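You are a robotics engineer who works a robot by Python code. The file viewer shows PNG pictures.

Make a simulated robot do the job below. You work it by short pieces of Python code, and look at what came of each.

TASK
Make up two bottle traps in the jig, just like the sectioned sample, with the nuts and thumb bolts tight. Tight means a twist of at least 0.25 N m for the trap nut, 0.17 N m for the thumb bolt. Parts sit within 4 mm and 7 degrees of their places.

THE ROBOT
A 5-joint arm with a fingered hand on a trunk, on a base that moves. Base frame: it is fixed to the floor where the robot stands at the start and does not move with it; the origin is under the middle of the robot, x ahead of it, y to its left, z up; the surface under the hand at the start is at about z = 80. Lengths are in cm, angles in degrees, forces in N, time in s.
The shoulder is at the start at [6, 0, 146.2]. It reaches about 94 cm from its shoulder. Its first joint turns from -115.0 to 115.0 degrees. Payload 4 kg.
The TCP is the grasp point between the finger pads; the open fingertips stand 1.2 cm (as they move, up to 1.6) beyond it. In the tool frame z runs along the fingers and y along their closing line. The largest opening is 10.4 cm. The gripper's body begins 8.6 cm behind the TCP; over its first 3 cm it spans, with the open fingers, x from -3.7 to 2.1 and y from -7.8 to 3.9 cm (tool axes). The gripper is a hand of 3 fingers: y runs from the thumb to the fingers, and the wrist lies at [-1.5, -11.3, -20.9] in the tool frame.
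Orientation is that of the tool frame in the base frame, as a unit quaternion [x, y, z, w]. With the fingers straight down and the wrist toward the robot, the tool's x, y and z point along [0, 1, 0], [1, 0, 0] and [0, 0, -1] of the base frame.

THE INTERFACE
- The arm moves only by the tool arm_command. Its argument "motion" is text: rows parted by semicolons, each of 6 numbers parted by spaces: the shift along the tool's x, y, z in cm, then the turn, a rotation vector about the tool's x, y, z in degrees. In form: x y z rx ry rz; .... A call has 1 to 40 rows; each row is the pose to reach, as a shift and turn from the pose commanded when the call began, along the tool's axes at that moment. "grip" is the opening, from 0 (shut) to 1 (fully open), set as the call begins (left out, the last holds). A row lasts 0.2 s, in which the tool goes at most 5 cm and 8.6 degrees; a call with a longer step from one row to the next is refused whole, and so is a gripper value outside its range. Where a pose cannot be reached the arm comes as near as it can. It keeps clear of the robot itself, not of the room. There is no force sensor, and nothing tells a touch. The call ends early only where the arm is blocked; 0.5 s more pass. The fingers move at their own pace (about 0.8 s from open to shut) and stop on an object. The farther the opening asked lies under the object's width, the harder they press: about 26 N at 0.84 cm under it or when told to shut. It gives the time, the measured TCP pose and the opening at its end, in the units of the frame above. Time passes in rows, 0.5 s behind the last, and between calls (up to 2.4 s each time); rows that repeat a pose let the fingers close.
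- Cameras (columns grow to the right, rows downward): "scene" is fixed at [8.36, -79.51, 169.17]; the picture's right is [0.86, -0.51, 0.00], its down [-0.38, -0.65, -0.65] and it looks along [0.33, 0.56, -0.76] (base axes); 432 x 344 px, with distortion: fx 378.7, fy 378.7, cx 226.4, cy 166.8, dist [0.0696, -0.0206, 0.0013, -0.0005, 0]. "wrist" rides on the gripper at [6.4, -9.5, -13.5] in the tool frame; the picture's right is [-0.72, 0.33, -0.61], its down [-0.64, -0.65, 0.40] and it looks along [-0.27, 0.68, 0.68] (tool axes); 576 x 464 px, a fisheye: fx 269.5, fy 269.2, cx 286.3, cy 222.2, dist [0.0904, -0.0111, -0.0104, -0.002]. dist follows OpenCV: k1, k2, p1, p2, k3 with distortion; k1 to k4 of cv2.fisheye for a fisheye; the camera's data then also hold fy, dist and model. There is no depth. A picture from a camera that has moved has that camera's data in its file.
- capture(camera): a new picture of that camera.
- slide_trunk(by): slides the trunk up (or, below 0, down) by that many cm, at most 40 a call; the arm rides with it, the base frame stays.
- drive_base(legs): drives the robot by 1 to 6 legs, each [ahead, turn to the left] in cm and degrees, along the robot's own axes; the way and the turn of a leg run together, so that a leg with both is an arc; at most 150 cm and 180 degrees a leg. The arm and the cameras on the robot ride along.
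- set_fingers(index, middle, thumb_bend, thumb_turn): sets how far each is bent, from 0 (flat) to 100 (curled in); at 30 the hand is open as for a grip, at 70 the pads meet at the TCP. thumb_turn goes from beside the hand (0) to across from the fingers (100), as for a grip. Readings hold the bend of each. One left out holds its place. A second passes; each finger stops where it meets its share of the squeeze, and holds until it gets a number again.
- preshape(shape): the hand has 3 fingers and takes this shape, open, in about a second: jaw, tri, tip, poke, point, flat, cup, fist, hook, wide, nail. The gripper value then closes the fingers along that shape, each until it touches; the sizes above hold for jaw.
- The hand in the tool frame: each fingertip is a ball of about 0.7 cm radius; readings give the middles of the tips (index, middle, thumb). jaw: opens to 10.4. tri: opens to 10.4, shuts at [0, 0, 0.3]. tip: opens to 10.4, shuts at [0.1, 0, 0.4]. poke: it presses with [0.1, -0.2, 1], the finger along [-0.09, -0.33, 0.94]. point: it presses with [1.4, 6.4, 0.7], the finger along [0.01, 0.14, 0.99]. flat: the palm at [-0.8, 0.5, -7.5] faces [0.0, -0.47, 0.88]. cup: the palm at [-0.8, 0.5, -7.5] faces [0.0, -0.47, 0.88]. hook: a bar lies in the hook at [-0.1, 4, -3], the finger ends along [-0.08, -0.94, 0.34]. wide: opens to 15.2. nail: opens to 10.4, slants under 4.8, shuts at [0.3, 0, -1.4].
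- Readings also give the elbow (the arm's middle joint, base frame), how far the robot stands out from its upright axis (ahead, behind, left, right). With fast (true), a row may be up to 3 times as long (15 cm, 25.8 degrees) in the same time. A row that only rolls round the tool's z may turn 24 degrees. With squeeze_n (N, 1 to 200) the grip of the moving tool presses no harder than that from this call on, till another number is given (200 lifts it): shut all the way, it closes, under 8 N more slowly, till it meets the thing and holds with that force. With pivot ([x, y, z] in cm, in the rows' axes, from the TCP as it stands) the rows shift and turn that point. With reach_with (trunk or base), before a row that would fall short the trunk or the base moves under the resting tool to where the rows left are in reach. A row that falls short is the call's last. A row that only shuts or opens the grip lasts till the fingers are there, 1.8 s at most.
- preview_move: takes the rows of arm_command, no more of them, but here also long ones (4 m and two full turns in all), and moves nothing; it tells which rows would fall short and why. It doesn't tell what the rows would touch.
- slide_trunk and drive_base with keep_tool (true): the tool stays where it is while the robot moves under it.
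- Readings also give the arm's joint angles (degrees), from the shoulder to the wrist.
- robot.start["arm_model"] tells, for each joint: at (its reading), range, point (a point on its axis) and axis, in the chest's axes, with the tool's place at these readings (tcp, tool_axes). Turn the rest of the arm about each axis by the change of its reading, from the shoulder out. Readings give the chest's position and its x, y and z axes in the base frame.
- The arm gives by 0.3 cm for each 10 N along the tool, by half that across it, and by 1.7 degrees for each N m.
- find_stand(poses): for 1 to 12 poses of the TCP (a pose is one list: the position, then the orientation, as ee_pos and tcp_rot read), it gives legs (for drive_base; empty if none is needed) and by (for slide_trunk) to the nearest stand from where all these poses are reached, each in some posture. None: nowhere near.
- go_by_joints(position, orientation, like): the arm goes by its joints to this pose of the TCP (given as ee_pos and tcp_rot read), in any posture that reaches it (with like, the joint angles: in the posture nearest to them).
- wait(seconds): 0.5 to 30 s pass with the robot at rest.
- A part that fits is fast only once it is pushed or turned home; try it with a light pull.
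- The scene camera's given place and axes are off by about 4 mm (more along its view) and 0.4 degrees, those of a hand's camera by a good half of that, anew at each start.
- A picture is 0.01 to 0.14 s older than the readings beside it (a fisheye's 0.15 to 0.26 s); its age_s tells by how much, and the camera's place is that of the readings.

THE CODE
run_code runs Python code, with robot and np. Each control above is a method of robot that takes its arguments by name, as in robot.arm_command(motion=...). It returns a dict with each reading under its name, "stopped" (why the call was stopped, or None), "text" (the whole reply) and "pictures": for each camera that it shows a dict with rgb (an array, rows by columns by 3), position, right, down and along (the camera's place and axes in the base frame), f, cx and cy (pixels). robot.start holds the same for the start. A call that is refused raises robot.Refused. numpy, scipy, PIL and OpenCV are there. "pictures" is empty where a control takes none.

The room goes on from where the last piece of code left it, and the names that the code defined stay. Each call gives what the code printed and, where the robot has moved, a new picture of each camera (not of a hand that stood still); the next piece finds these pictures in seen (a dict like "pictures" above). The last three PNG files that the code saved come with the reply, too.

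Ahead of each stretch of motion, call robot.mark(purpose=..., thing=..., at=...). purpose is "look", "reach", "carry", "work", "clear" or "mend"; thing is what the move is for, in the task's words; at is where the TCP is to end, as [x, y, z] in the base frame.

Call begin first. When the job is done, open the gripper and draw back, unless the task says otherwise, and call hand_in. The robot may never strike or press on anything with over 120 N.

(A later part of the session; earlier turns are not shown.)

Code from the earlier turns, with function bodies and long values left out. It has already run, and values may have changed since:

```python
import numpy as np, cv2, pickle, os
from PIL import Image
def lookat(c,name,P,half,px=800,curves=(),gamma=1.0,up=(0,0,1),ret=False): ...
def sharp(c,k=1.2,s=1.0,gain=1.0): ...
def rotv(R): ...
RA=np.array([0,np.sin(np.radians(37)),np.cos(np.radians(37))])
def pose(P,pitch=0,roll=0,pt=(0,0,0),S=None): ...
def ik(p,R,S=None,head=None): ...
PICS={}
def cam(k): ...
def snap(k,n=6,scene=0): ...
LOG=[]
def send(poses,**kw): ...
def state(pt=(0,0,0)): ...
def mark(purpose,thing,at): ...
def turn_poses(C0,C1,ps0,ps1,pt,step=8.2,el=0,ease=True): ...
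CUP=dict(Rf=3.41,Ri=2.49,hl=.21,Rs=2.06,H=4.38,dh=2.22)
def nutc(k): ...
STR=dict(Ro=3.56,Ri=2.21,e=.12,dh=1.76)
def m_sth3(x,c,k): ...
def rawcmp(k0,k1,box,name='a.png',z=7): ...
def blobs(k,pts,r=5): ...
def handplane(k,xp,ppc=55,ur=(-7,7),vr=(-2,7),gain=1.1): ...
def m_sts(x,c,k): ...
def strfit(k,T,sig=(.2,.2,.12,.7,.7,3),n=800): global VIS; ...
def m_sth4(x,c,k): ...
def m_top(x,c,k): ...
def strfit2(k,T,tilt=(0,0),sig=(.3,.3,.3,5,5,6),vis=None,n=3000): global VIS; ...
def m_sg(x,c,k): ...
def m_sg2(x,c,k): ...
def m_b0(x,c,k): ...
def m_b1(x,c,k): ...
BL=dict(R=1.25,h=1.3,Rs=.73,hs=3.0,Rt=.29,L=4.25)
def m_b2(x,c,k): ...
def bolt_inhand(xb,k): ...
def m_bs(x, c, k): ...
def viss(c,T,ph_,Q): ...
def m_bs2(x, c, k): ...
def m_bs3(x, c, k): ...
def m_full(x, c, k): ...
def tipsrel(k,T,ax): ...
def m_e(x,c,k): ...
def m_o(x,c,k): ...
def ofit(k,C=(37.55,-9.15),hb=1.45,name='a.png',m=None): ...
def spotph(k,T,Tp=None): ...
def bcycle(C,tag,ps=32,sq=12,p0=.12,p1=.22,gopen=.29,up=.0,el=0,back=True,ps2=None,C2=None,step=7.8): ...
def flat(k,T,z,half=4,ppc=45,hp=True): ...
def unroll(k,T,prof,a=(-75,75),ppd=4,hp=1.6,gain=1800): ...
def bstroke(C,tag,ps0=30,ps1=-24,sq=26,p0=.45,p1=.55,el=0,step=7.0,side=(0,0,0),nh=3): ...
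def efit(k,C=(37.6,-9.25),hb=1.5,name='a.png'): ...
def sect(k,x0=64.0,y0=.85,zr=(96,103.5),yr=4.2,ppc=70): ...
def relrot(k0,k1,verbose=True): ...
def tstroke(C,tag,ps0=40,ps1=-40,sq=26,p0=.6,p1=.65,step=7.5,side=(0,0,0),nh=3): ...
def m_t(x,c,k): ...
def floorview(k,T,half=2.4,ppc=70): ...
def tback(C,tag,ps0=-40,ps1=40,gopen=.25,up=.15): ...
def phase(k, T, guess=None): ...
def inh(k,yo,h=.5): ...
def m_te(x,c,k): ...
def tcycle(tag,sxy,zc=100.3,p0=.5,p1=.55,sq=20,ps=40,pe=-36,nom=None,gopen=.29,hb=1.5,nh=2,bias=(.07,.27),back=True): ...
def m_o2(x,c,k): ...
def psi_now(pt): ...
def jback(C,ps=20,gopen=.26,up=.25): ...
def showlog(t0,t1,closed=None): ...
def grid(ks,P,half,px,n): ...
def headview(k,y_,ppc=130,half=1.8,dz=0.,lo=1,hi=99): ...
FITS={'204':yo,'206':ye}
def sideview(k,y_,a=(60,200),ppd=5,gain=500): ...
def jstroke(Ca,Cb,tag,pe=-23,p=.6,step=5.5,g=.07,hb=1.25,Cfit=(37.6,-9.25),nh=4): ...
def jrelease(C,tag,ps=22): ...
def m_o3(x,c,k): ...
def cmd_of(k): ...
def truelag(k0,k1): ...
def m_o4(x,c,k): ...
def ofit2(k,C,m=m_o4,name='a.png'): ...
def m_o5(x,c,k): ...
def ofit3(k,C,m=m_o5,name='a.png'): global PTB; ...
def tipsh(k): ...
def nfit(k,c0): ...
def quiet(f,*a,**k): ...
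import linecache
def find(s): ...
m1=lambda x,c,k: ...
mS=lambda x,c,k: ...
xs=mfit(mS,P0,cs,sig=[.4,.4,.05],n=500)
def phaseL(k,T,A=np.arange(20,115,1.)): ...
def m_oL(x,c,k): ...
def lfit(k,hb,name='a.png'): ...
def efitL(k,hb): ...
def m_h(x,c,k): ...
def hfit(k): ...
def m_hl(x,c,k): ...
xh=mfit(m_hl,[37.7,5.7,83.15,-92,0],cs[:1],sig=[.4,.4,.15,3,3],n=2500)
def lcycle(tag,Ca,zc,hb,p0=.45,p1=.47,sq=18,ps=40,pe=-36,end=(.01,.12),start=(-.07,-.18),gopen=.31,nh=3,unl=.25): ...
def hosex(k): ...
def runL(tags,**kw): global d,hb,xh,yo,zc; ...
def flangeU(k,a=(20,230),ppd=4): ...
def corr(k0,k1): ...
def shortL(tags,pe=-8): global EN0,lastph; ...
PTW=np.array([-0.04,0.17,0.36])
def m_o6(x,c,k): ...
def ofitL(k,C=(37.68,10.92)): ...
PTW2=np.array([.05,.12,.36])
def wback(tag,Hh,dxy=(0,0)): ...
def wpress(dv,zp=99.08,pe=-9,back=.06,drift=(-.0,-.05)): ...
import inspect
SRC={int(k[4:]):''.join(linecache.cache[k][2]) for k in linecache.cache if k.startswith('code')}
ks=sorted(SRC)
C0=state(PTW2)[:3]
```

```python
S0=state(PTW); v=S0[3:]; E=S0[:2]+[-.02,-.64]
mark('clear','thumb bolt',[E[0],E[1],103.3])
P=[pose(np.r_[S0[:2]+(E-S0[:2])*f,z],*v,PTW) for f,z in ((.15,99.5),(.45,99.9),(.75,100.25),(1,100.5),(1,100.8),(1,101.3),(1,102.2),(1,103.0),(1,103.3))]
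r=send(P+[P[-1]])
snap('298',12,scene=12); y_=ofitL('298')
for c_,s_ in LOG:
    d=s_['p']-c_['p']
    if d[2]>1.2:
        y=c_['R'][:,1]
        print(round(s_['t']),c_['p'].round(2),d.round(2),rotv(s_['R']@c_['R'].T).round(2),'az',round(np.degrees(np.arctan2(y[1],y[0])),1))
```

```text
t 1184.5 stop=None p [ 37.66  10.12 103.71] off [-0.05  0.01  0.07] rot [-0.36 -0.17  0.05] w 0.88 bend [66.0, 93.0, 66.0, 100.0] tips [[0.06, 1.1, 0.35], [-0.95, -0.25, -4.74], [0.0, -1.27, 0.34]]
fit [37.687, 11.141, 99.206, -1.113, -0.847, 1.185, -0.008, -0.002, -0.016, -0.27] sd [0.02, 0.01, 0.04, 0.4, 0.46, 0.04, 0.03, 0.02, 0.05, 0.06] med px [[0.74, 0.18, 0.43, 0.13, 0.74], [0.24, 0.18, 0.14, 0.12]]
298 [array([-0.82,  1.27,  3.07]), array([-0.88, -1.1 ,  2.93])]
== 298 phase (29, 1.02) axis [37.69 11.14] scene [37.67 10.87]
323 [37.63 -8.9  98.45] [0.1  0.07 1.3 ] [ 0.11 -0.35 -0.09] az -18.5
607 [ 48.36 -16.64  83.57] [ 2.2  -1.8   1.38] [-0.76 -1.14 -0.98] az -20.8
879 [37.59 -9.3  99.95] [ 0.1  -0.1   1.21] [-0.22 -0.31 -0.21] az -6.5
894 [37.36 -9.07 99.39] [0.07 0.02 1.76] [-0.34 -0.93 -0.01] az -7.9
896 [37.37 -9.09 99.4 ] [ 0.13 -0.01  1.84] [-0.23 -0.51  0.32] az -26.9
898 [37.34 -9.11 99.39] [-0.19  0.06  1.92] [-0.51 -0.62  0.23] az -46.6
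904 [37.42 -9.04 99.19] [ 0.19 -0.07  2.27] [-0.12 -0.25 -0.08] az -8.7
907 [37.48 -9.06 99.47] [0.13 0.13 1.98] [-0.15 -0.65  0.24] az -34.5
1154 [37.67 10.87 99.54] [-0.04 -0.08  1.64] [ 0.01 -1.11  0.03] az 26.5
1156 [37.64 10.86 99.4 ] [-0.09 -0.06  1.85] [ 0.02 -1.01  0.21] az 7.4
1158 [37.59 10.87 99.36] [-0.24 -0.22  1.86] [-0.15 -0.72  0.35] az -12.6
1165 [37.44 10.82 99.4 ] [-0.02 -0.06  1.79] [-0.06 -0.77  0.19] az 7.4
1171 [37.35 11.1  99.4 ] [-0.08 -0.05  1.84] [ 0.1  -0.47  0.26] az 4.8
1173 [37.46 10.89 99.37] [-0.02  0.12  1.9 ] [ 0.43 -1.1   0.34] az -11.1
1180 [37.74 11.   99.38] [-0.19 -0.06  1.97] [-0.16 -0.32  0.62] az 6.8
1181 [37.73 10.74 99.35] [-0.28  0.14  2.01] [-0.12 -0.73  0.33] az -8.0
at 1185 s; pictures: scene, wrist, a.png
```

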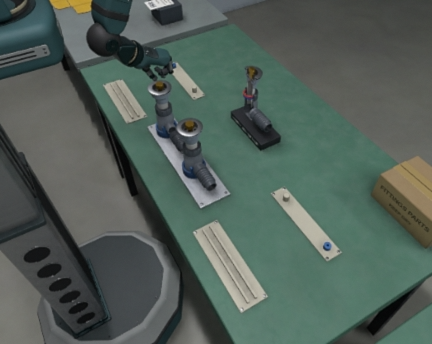

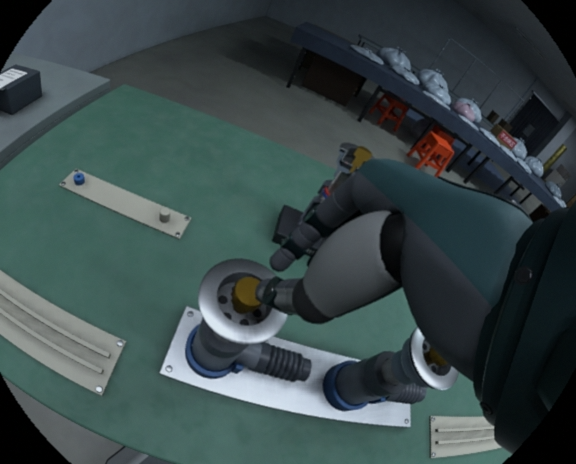

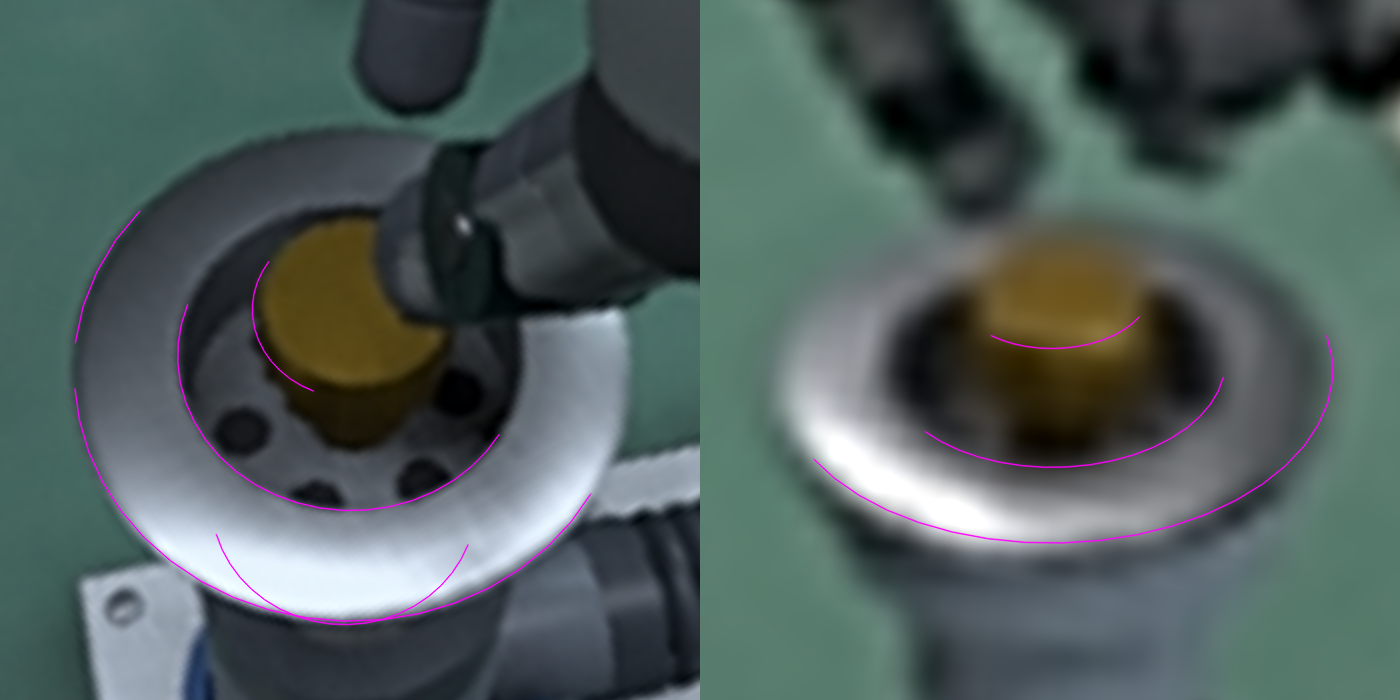

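```python
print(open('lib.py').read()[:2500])
def cmd_at(k):
    t=PICS[k]['st']['t']; i=int(np.argmin([abs(s_['t']-t) for c_,s_ in LOG])); return LOG[i][0]
for k in ['222','223','224','225','226','227','228','229','230','286','287','288','289','290','291','292','293','294','295','296','297','298']:
    if k not in PICS: continue
    st=PICS[k]['st']; c_=cmd_at(k); q=ik(c_['p'],c_['R']); d=rotv(st['R']@c_['R'].T)
    print(k,round(st['t']),'dz %.2f'%(st['p']-c_['p'])[2],'roll cmd %.2f'%q[4],'joints',st['joint angles'],'droll %.2f'%(d@(c_['R']@RA)),st['fingertips'][0],st['fingertips'][2])
```

```text
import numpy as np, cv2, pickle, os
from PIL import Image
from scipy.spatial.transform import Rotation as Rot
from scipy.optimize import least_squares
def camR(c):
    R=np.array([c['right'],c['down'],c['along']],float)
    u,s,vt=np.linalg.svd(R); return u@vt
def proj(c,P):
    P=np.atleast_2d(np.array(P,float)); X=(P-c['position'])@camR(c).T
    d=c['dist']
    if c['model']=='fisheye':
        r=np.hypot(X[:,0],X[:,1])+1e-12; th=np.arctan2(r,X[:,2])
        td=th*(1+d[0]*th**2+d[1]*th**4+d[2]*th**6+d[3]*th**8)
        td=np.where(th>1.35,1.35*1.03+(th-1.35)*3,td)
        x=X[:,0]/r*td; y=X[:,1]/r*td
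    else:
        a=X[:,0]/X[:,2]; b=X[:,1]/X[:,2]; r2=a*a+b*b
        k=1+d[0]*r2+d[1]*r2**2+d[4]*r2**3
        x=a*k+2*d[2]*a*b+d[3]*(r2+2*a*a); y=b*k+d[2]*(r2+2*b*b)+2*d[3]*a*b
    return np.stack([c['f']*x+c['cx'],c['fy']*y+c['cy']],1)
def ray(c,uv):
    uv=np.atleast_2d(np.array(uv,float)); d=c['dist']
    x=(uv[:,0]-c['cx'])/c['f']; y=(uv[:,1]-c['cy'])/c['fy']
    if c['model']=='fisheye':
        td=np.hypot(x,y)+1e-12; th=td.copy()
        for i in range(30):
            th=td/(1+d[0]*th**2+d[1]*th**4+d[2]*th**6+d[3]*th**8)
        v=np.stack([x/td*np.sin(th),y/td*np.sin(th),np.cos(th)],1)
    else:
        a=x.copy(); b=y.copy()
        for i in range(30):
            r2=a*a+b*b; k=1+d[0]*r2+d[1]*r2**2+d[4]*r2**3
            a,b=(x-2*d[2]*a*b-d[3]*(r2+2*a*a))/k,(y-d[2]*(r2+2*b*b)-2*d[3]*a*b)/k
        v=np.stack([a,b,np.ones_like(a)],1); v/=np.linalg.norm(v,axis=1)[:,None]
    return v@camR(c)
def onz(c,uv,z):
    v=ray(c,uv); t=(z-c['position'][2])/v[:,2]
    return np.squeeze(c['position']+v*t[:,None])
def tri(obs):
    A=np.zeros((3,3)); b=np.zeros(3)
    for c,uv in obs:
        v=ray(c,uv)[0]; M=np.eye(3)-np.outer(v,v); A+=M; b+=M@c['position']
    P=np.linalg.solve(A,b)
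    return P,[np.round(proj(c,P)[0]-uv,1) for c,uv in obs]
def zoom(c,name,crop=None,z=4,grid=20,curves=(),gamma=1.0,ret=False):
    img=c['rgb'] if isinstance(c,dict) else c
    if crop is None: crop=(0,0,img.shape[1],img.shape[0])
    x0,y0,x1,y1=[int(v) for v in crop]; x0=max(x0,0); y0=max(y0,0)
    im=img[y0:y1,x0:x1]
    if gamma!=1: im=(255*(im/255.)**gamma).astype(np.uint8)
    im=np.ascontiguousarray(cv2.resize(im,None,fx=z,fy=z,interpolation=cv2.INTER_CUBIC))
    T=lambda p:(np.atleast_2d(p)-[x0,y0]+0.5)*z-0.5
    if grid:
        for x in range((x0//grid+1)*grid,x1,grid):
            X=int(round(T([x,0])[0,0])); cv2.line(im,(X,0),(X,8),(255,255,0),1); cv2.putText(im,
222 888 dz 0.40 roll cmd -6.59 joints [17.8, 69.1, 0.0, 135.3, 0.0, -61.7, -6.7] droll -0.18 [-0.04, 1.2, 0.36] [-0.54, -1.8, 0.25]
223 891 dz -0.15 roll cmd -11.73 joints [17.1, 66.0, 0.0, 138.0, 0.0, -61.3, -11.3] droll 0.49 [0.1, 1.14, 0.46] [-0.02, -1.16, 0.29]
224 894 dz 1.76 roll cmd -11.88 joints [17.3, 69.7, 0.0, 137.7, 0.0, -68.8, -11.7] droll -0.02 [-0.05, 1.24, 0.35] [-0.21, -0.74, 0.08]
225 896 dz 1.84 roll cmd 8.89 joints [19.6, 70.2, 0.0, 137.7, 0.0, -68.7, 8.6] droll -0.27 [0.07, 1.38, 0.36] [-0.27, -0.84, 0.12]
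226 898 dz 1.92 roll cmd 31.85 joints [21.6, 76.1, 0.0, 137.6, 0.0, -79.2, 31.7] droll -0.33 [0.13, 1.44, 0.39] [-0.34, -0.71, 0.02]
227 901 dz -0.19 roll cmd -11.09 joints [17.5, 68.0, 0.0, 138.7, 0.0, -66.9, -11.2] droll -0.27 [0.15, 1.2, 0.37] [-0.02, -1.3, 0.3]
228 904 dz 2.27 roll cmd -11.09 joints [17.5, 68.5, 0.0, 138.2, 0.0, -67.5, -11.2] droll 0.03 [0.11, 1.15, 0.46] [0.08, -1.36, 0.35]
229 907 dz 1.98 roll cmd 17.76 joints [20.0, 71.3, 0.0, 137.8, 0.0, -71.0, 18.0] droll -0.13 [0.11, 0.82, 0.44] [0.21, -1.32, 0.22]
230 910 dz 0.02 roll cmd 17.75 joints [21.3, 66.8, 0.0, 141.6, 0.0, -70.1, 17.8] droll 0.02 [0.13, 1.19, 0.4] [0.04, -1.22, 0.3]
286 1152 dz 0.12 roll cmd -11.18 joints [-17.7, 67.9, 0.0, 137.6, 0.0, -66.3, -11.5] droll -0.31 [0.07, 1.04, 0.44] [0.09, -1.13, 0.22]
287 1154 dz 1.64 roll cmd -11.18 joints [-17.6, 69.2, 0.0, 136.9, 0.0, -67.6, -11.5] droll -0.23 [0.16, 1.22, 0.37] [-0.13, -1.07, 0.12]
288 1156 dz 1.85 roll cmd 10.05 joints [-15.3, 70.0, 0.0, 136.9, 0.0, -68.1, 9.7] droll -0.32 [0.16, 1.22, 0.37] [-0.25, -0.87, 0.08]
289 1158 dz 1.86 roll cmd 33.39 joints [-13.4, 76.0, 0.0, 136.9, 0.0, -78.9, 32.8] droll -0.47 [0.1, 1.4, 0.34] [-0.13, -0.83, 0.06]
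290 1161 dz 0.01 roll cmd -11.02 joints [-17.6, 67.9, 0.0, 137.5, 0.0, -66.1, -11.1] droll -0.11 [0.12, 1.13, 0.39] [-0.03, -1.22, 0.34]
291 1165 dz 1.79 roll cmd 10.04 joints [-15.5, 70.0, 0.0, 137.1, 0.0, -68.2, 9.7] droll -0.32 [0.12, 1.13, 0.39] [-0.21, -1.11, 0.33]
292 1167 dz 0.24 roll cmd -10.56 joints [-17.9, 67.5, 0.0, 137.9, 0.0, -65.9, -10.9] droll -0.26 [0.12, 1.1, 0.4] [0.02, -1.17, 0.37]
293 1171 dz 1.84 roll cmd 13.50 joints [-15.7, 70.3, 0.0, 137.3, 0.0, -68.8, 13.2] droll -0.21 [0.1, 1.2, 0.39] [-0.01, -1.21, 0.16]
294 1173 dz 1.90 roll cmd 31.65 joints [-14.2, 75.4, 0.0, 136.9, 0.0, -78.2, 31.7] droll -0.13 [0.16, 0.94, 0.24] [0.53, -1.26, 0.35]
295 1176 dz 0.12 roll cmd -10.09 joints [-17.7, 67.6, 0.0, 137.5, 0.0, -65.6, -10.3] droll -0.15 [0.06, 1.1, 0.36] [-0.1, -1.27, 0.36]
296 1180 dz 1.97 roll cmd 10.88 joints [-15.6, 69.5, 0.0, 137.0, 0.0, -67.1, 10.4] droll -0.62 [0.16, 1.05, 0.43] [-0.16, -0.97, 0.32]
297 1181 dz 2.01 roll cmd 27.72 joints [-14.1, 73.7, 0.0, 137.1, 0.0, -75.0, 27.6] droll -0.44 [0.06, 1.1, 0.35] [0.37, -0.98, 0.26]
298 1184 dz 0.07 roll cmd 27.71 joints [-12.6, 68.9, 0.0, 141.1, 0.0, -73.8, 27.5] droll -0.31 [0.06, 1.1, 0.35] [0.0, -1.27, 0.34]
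at 1185 s; pictures: none, as the robot has not moved
```

```python
print(BL,STR,CUP)
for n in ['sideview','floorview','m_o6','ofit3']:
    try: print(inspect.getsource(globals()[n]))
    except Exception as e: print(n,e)
for k in FITS:
    if k in PICS and 'st' in PICS[k]: print(k,round(PICS[k]['st']['t']),np.round(FITS[k][:6],2).tolist(),end=' | ')
Image.fromarray(np.vstack([sideview(k,FITS[k],a=(90,250),gain=700) for k in ['286','290','292','295','298']])).save('b.png')
```

```text
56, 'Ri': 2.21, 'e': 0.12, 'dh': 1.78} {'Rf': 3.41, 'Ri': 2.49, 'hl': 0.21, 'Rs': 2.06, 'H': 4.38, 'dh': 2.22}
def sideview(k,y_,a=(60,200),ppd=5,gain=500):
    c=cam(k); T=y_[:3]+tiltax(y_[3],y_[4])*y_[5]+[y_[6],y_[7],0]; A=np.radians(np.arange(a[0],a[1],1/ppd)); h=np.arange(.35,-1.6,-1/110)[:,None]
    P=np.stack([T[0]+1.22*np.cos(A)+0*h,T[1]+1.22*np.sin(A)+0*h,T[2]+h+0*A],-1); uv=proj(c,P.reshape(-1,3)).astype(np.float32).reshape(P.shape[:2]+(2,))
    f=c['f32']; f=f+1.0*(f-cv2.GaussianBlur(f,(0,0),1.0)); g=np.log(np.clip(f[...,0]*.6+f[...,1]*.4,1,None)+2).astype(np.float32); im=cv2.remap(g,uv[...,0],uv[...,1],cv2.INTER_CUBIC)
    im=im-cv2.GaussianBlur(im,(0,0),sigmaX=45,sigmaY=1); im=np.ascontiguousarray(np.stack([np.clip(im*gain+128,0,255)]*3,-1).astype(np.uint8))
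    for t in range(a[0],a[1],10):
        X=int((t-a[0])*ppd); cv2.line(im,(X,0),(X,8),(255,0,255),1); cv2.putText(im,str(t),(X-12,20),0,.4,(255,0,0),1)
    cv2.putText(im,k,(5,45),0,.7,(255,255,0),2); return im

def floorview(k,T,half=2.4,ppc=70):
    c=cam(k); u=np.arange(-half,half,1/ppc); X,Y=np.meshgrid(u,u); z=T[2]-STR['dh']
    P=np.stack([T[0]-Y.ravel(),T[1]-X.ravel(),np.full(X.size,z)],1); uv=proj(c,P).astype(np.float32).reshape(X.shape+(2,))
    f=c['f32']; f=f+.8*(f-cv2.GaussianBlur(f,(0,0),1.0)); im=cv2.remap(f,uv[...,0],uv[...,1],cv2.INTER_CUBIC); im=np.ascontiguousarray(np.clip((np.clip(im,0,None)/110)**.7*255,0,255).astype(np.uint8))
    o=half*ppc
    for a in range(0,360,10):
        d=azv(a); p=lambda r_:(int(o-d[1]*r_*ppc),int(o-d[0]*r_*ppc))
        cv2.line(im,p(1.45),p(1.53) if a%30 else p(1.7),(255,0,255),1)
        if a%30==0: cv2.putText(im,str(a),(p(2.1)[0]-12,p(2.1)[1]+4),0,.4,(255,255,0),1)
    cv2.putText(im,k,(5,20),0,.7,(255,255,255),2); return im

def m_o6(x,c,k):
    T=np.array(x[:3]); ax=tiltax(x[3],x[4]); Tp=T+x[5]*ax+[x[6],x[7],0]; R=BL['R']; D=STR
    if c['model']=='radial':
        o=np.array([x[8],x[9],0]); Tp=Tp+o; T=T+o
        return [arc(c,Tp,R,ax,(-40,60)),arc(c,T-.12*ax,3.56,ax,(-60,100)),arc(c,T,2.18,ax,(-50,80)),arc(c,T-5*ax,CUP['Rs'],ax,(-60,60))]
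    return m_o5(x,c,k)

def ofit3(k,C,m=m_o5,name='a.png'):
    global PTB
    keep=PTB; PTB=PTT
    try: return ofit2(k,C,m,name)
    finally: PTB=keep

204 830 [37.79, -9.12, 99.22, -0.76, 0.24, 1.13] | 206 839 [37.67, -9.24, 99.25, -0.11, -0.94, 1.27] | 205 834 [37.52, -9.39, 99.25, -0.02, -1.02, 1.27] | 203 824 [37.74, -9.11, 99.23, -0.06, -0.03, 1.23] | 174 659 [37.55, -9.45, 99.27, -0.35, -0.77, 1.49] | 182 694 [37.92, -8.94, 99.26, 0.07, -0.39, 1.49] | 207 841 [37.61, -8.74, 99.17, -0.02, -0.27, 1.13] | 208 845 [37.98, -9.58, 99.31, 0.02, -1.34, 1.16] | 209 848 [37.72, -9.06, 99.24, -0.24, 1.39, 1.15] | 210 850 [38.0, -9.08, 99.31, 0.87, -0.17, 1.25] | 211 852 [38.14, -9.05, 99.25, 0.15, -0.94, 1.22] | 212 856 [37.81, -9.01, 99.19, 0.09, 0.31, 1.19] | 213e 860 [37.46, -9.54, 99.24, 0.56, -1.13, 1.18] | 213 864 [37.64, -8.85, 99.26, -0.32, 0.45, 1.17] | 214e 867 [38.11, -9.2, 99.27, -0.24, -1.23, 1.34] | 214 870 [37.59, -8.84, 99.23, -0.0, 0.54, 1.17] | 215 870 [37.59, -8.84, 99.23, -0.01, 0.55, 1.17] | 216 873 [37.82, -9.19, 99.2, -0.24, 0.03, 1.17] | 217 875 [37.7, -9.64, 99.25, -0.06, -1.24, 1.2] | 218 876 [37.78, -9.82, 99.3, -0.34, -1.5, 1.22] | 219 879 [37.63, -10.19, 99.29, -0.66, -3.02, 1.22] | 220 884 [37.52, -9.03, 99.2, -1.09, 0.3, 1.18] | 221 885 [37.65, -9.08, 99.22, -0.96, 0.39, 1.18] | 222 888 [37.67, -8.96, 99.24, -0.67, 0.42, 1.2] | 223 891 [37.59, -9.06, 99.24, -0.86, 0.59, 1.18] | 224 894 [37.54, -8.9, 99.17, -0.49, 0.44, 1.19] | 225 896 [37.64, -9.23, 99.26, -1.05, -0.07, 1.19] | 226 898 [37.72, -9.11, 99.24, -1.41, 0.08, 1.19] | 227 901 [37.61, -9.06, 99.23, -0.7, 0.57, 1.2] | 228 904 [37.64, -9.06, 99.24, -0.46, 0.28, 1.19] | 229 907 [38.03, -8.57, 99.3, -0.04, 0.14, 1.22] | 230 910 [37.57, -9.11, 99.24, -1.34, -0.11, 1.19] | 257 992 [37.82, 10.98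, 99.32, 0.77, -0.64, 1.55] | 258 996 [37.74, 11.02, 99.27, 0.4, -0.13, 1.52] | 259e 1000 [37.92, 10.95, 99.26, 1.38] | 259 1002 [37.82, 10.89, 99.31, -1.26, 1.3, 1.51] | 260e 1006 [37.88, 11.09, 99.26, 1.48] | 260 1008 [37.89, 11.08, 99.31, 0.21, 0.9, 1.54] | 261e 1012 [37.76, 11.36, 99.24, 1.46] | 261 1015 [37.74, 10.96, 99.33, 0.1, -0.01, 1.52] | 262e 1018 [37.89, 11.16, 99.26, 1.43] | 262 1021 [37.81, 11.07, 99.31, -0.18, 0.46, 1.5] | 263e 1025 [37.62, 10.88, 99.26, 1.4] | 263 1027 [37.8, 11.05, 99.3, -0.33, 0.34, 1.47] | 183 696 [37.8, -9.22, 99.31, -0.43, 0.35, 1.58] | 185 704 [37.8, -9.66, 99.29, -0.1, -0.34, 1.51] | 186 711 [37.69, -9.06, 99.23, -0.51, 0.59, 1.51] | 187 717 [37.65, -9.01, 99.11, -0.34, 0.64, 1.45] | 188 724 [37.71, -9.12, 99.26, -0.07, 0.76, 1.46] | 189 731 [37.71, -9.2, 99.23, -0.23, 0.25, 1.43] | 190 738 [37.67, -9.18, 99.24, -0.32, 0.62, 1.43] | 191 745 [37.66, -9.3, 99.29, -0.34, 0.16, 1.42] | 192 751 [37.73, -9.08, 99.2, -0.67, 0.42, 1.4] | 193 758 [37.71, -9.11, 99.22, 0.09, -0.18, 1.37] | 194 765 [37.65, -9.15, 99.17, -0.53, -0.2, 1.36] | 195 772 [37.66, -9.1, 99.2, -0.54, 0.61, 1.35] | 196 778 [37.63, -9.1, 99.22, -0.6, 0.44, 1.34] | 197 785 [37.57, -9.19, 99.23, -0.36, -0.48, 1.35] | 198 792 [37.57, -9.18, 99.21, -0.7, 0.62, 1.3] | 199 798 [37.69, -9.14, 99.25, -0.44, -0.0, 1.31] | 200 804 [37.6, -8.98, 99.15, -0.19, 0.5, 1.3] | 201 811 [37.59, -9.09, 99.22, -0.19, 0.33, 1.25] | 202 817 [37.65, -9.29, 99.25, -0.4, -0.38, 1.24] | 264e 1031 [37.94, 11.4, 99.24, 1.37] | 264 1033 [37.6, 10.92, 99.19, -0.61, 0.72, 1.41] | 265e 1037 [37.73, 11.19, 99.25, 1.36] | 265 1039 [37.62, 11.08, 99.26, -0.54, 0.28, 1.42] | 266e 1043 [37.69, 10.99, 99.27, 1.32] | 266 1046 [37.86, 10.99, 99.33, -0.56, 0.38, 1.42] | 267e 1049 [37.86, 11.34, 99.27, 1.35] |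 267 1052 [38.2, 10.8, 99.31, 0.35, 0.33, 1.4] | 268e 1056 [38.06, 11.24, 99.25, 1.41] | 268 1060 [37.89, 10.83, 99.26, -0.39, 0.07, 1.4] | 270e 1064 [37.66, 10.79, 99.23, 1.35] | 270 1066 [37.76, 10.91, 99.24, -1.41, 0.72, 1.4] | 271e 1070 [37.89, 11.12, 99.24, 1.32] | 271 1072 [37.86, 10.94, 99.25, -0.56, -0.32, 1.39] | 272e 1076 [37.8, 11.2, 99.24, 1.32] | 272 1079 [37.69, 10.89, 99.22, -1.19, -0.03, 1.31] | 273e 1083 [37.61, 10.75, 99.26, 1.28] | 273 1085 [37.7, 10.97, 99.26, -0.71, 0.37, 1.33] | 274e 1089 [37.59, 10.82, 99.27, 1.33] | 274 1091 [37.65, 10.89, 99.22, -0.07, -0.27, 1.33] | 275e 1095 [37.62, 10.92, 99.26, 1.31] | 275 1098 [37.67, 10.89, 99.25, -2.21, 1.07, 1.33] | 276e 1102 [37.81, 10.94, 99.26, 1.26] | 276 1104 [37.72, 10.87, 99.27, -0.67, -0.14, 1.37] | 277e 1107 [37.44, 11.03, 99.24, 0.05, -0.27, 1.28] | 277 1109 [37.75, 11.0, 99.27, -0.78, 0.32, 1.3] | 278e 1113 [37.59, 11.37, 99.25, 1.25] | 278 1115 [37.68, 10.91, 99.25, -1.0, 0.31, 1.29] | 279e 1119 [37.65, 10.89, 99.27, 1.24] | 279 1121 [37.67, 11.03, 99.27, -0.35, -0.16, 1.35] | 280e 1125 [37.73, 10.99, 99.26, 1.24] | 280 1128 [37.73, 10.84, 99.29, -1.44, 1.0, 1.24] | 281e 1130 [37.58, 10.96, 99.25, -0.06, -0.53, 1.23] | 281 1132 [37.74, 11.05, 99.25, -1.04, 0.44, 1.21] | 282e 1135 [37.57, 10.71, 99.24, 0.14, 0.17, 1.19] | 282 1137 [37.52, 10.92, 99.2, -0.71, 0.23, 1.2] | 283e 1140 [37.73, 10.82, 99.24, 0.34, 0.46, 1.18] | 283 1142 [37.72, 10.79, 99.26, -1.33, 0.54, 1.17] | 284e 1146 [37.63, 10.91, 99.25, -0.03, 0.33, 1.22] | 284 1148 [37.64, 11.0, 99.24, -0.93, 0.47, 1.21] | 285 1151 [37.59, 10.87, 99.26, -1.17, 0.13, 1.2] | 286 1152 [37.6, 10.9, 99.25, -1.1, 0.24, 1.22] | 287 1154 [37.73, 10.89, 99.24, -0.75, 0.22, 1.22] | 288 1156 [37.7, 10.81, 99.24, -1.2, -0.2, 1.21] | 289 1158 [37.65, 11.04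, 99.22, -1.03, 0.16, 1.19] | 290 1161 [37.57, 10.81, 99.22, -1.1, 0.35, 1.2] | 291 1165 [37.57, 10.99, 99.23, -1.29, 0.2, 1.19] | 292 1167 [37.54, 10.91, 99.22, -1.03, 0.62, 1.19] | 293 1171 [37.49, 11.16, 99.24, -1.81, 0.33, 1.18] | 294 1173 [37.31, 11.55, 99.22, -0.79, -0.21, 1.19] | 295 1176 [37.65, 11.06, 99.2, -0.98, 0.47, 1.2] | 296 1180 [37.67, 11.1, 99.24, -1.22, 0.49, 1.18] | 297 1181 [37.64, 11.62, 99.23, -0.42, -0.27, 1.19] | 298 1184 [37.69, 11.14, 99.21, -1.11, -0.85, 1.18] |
at 1185 s; pictures: b.png
```

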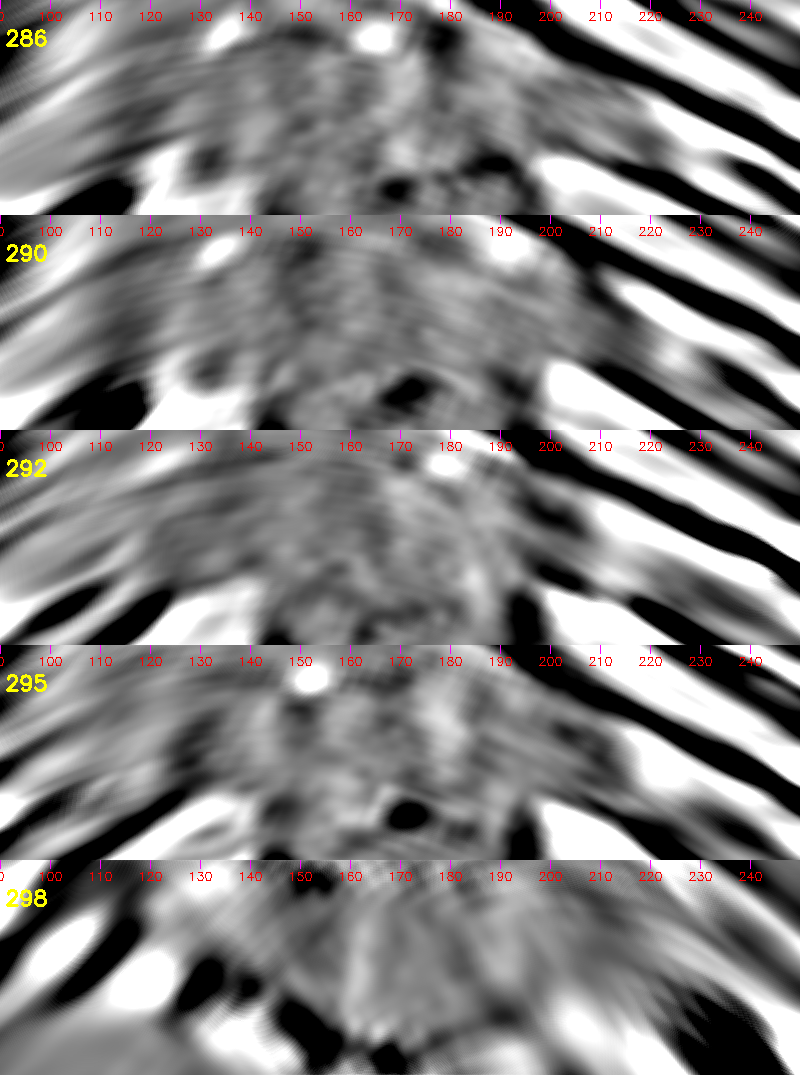

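```python
print(BL)
ims=[]
for k in ['286','290','292','295']:
    y=FITS[k]; ims.append(lookat(sharp(cam(k),1.0,gain=1.6),None,[y[0],y[1],93.0],3.6,460,gamma=.7,ret=True)[1])
ims2=[]
for k in ['286','290','292','295']:
    y=FITS[k]; ims2.append(lookat(sharp(cam('s'+k),1.0,gain=1.2),None,[y[0],y[1],95.0],5,460,gamma=.8,ret=True)[1])
Image.fromarray(np.vstack([np.hstack(ims),np.hstack(ims2)])).save('a.png')
for k in ['285','286','290','292','295','298']: print(k,phaseL(k,FITS[k]))
for k in ['220','222','223','224','225','226','227','228','229','230']: print(k,phaseL(k,FITS[k],A=np.arange(0,110,1.)))
Image.fromarray(np.vstack([sideview(k,FITS[k],a=(50,230),gain=600) for k in ['212','215','223','227','230']])).save('b.png')
```

```text
{'R': 1.25, 'h': 1.3, 'Rs': 0.73, 'hs': 3.0, 'Rt': 0.29, 'L': 4.15}
285 (4, 0.78)
286 (0, 0.67)
290 (56, 0.68)
292 (56, 0.53)
295 (49, 0.48)
298 (29, 1.02)
220 (23, 1.28)
222 (20, 0.81)
223 (18, 0.73)
224 (19, 0.92)
225 (19, 0.79)
226 (4, 0.79)
227 (6, 0.61)
228 (5, 0.55)
229 (57, 1.09)
230 (55, 1.11)
at 1185 s; pictures: a.png, b.png
```

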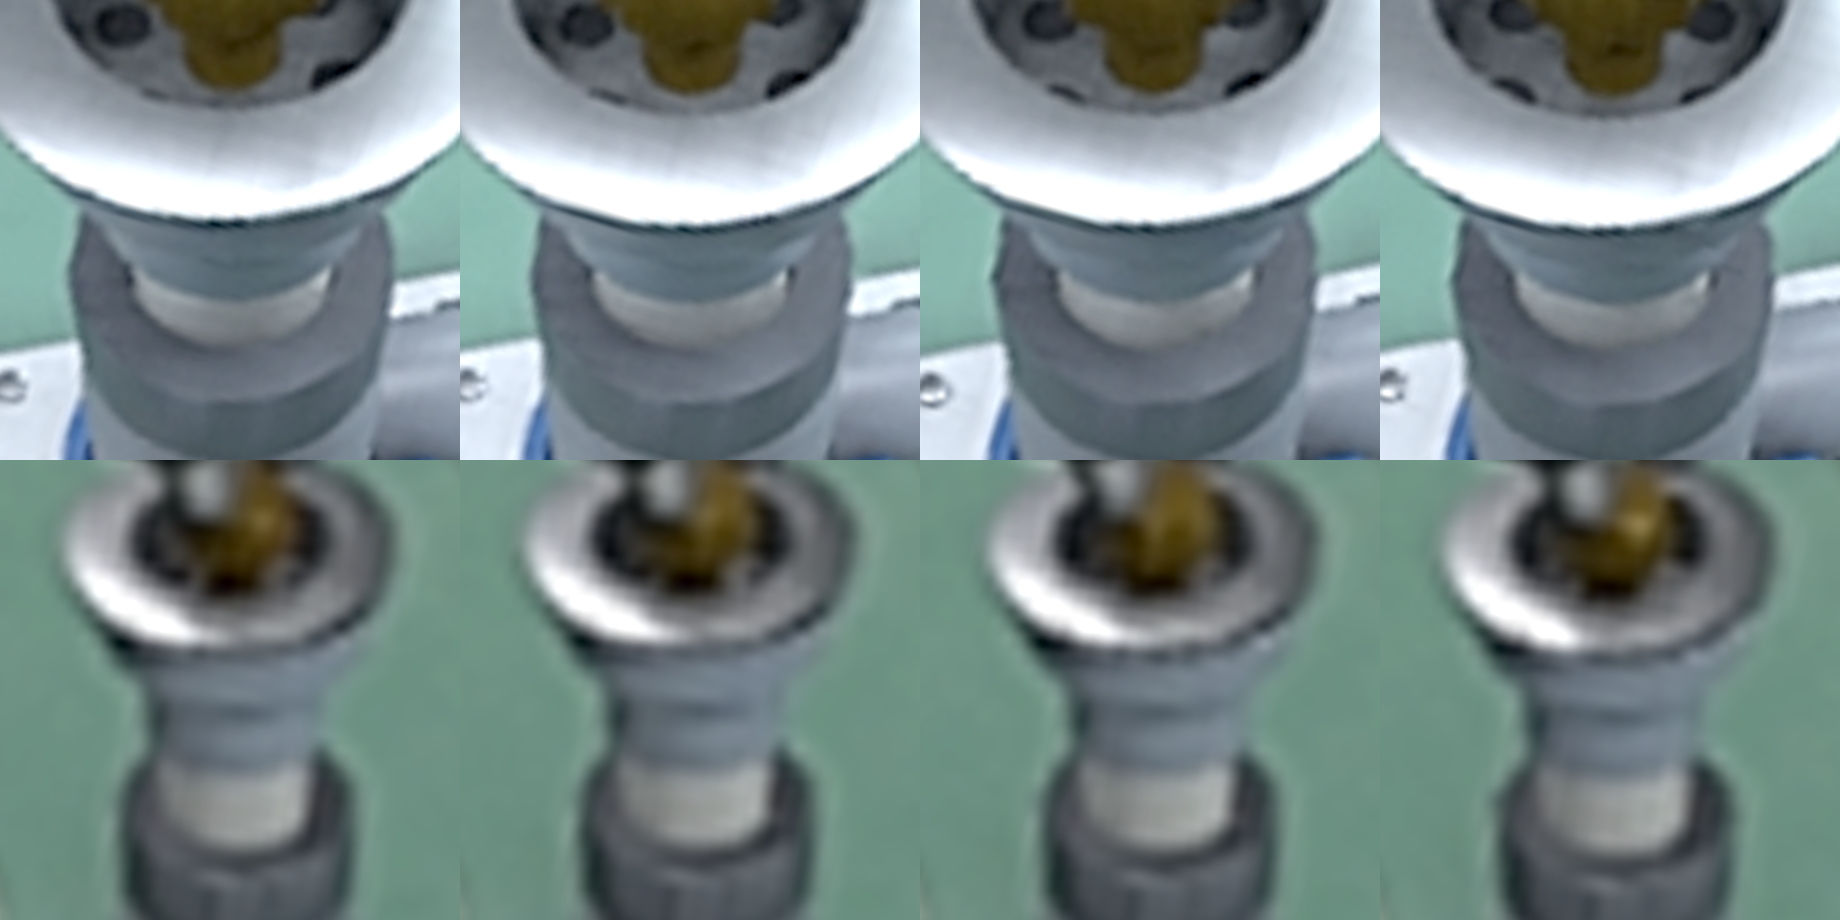

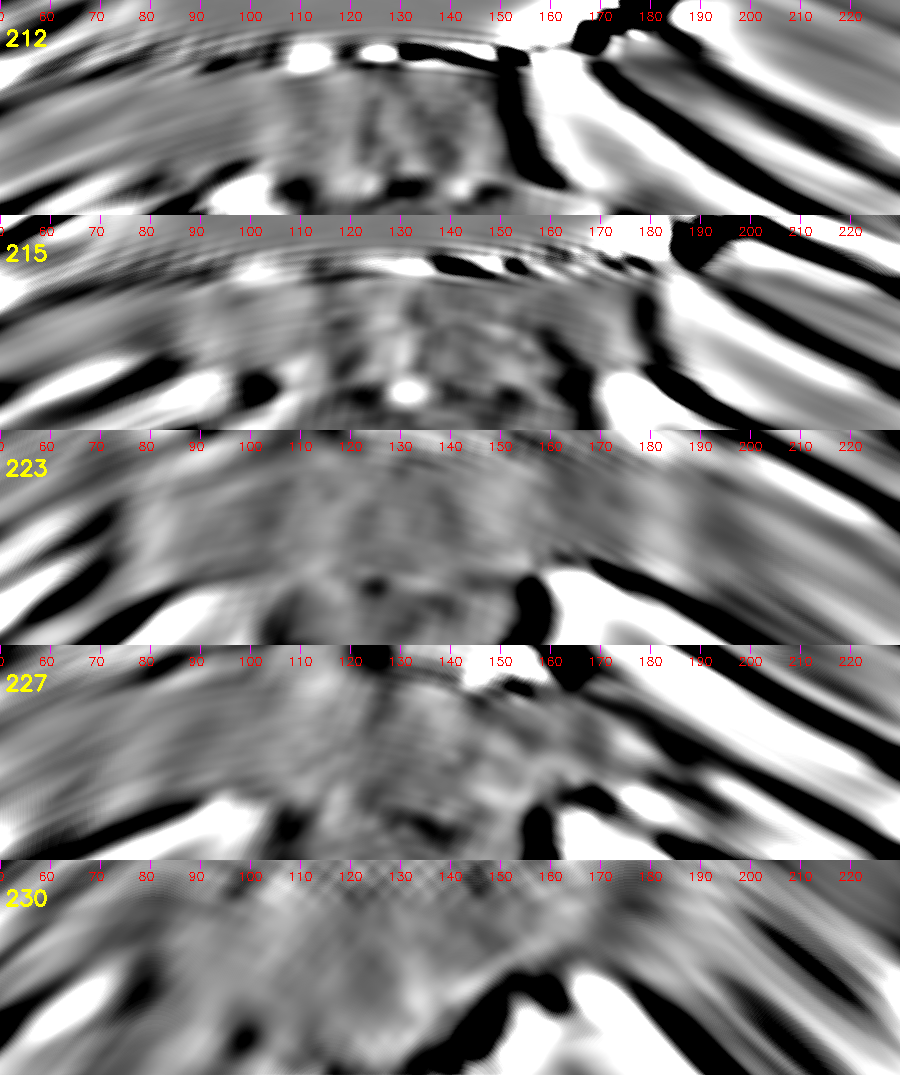

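```python
print(np.round(xs,2) if len(xs)<8 else 'xs?', np.round(xh,2))
ks=['20','126','257','270','280','281','282','283','284','285','295','298']
ims=[]
for k in ks:
    im=lookat(sharp(cam(k),.8,gain=1.4),None,[37.7,5.5,84.5],6,460,gamma=.7,ret=True)[1]
    im=np.ascontiguousarray(im); cv2.putText(im,k,(5,25),0,.8,(255,255,0),2); ims.append(im)
Image.fromarray(np.vstack([np.hstack(ims[i:i+4]) for i in (0,4,8)])).save('a.png')
```

```text
[63.51 13.31 82.02] [ 38.55   5.8   83.23 -90.96   0.83]
at 1185 s; pictures: a.png
```

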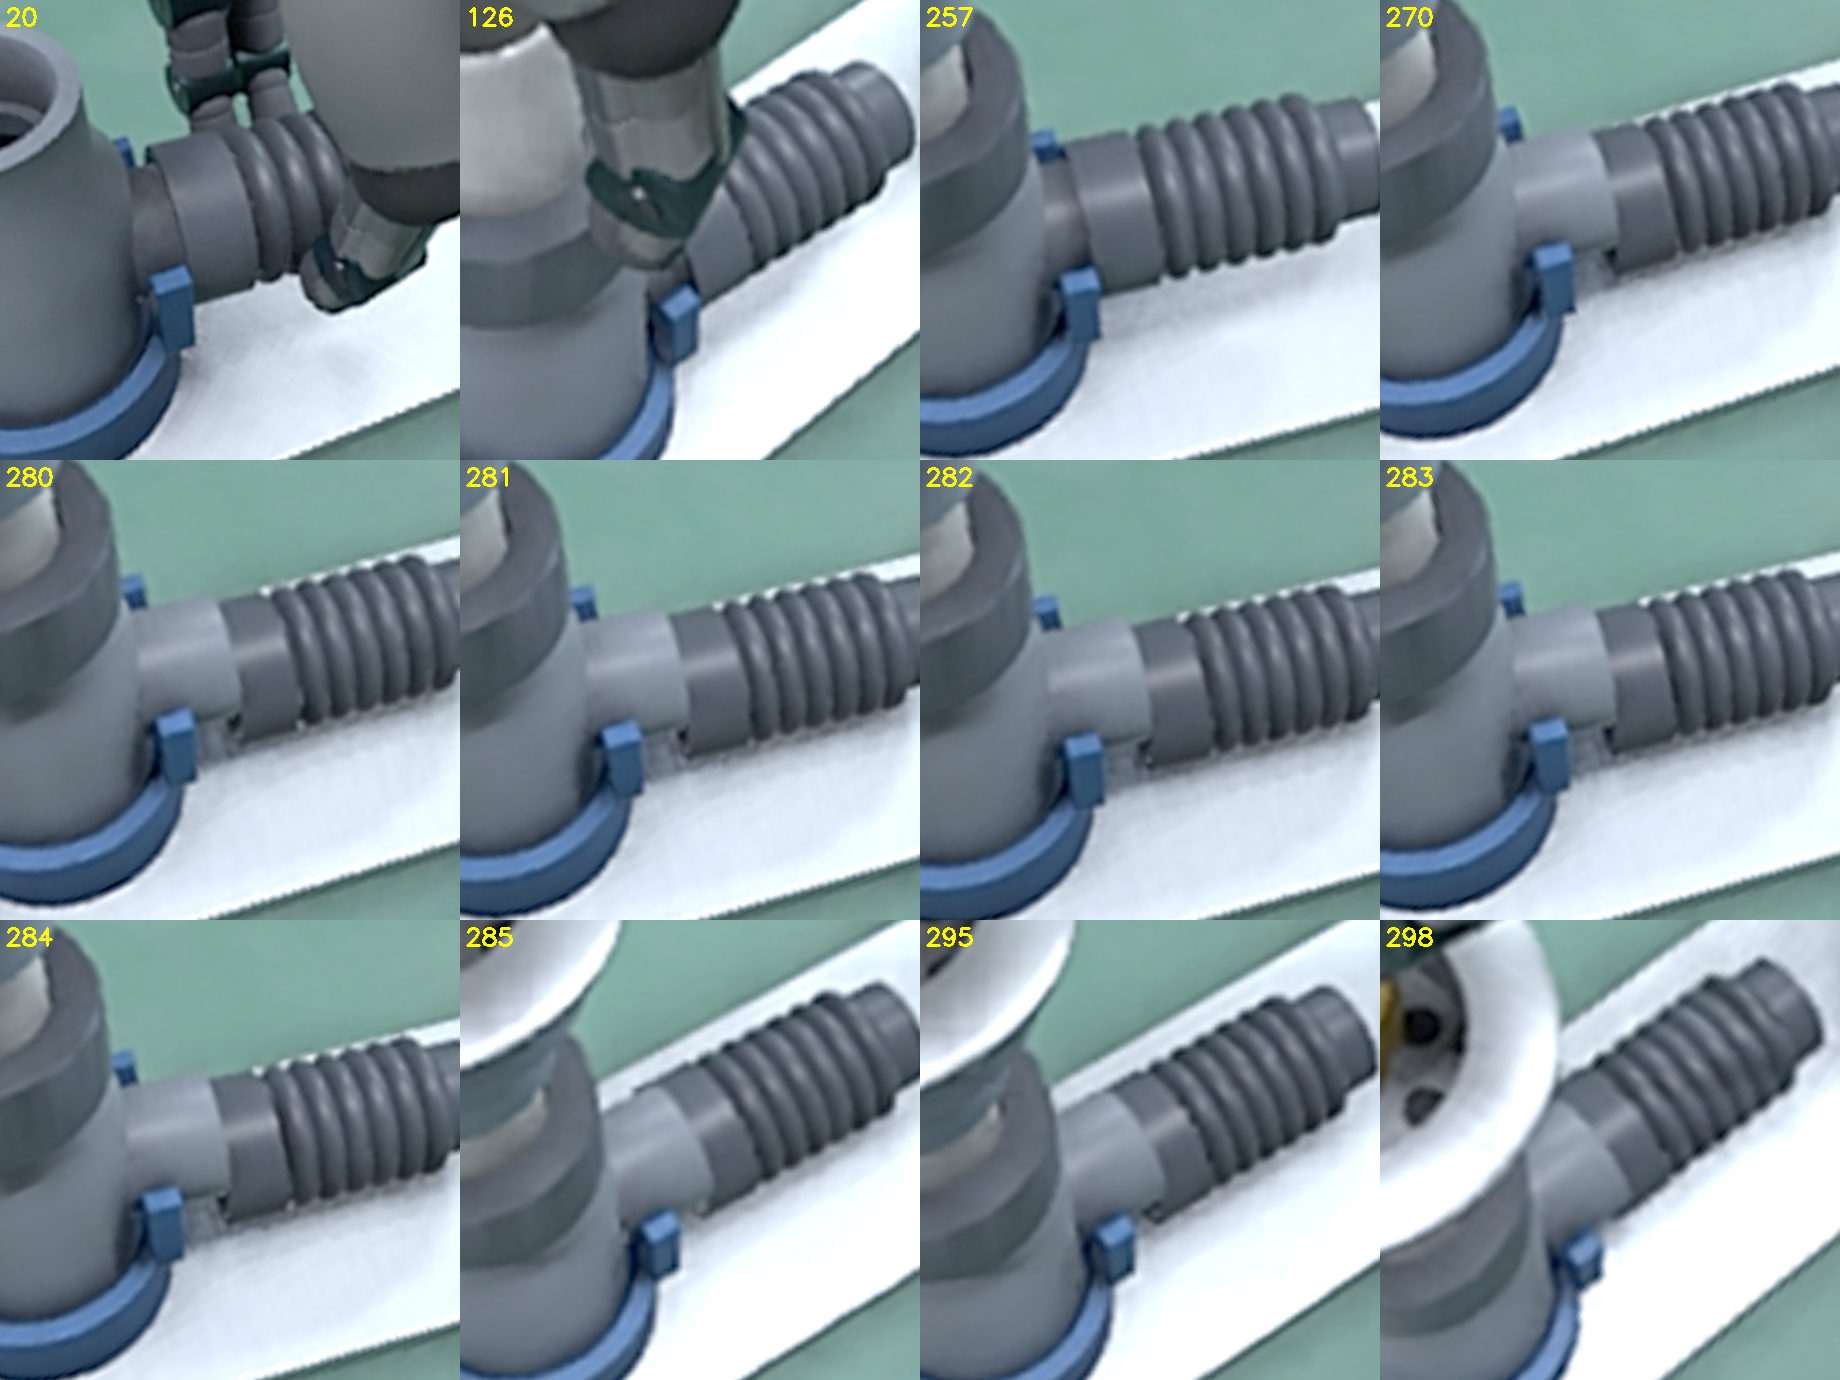

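```python
ks=['9','10','64e','174','203','215','219','220','223','229','230','257']
ims=[]
for k in ks:
    im=lookat(sharp(cam(k),.8,gain=1.5),None,[37.6,-14.0,85.6],5,460,gamma=.7,ret=True)[1]
    im=np.ascontiguousarray(im); cv2.putText(im,k,(5,25),0,.8,(255,255,0),2); ims.append(im)
Image.fromarray(np.vstack([np.hstack(ims[i:i+4]) for i in (0,4,8)])).save('a.png')
ks=['257','262','263','264','265','266','267e','267','268e','268','270e','270']
ims=[]
for k in ks:
    im=lookat(sharp(cam(k),.8,gain=1.4),None,[37.7,6.5,85.0],4.5,400,gamma=.7,ret=True)[1]
    im=np.ascontiguousarray(im); cv2.putText(im,k,(5,25),0,.8,(255,255,0),2); ims.append(im)
Image.fromarray(np.vstack([np.hstack(ims[i:i+4]) for i in (0,4,8)])).save('b.png')
```

```text
at 1185 s; pictures: a.png, b.png
```

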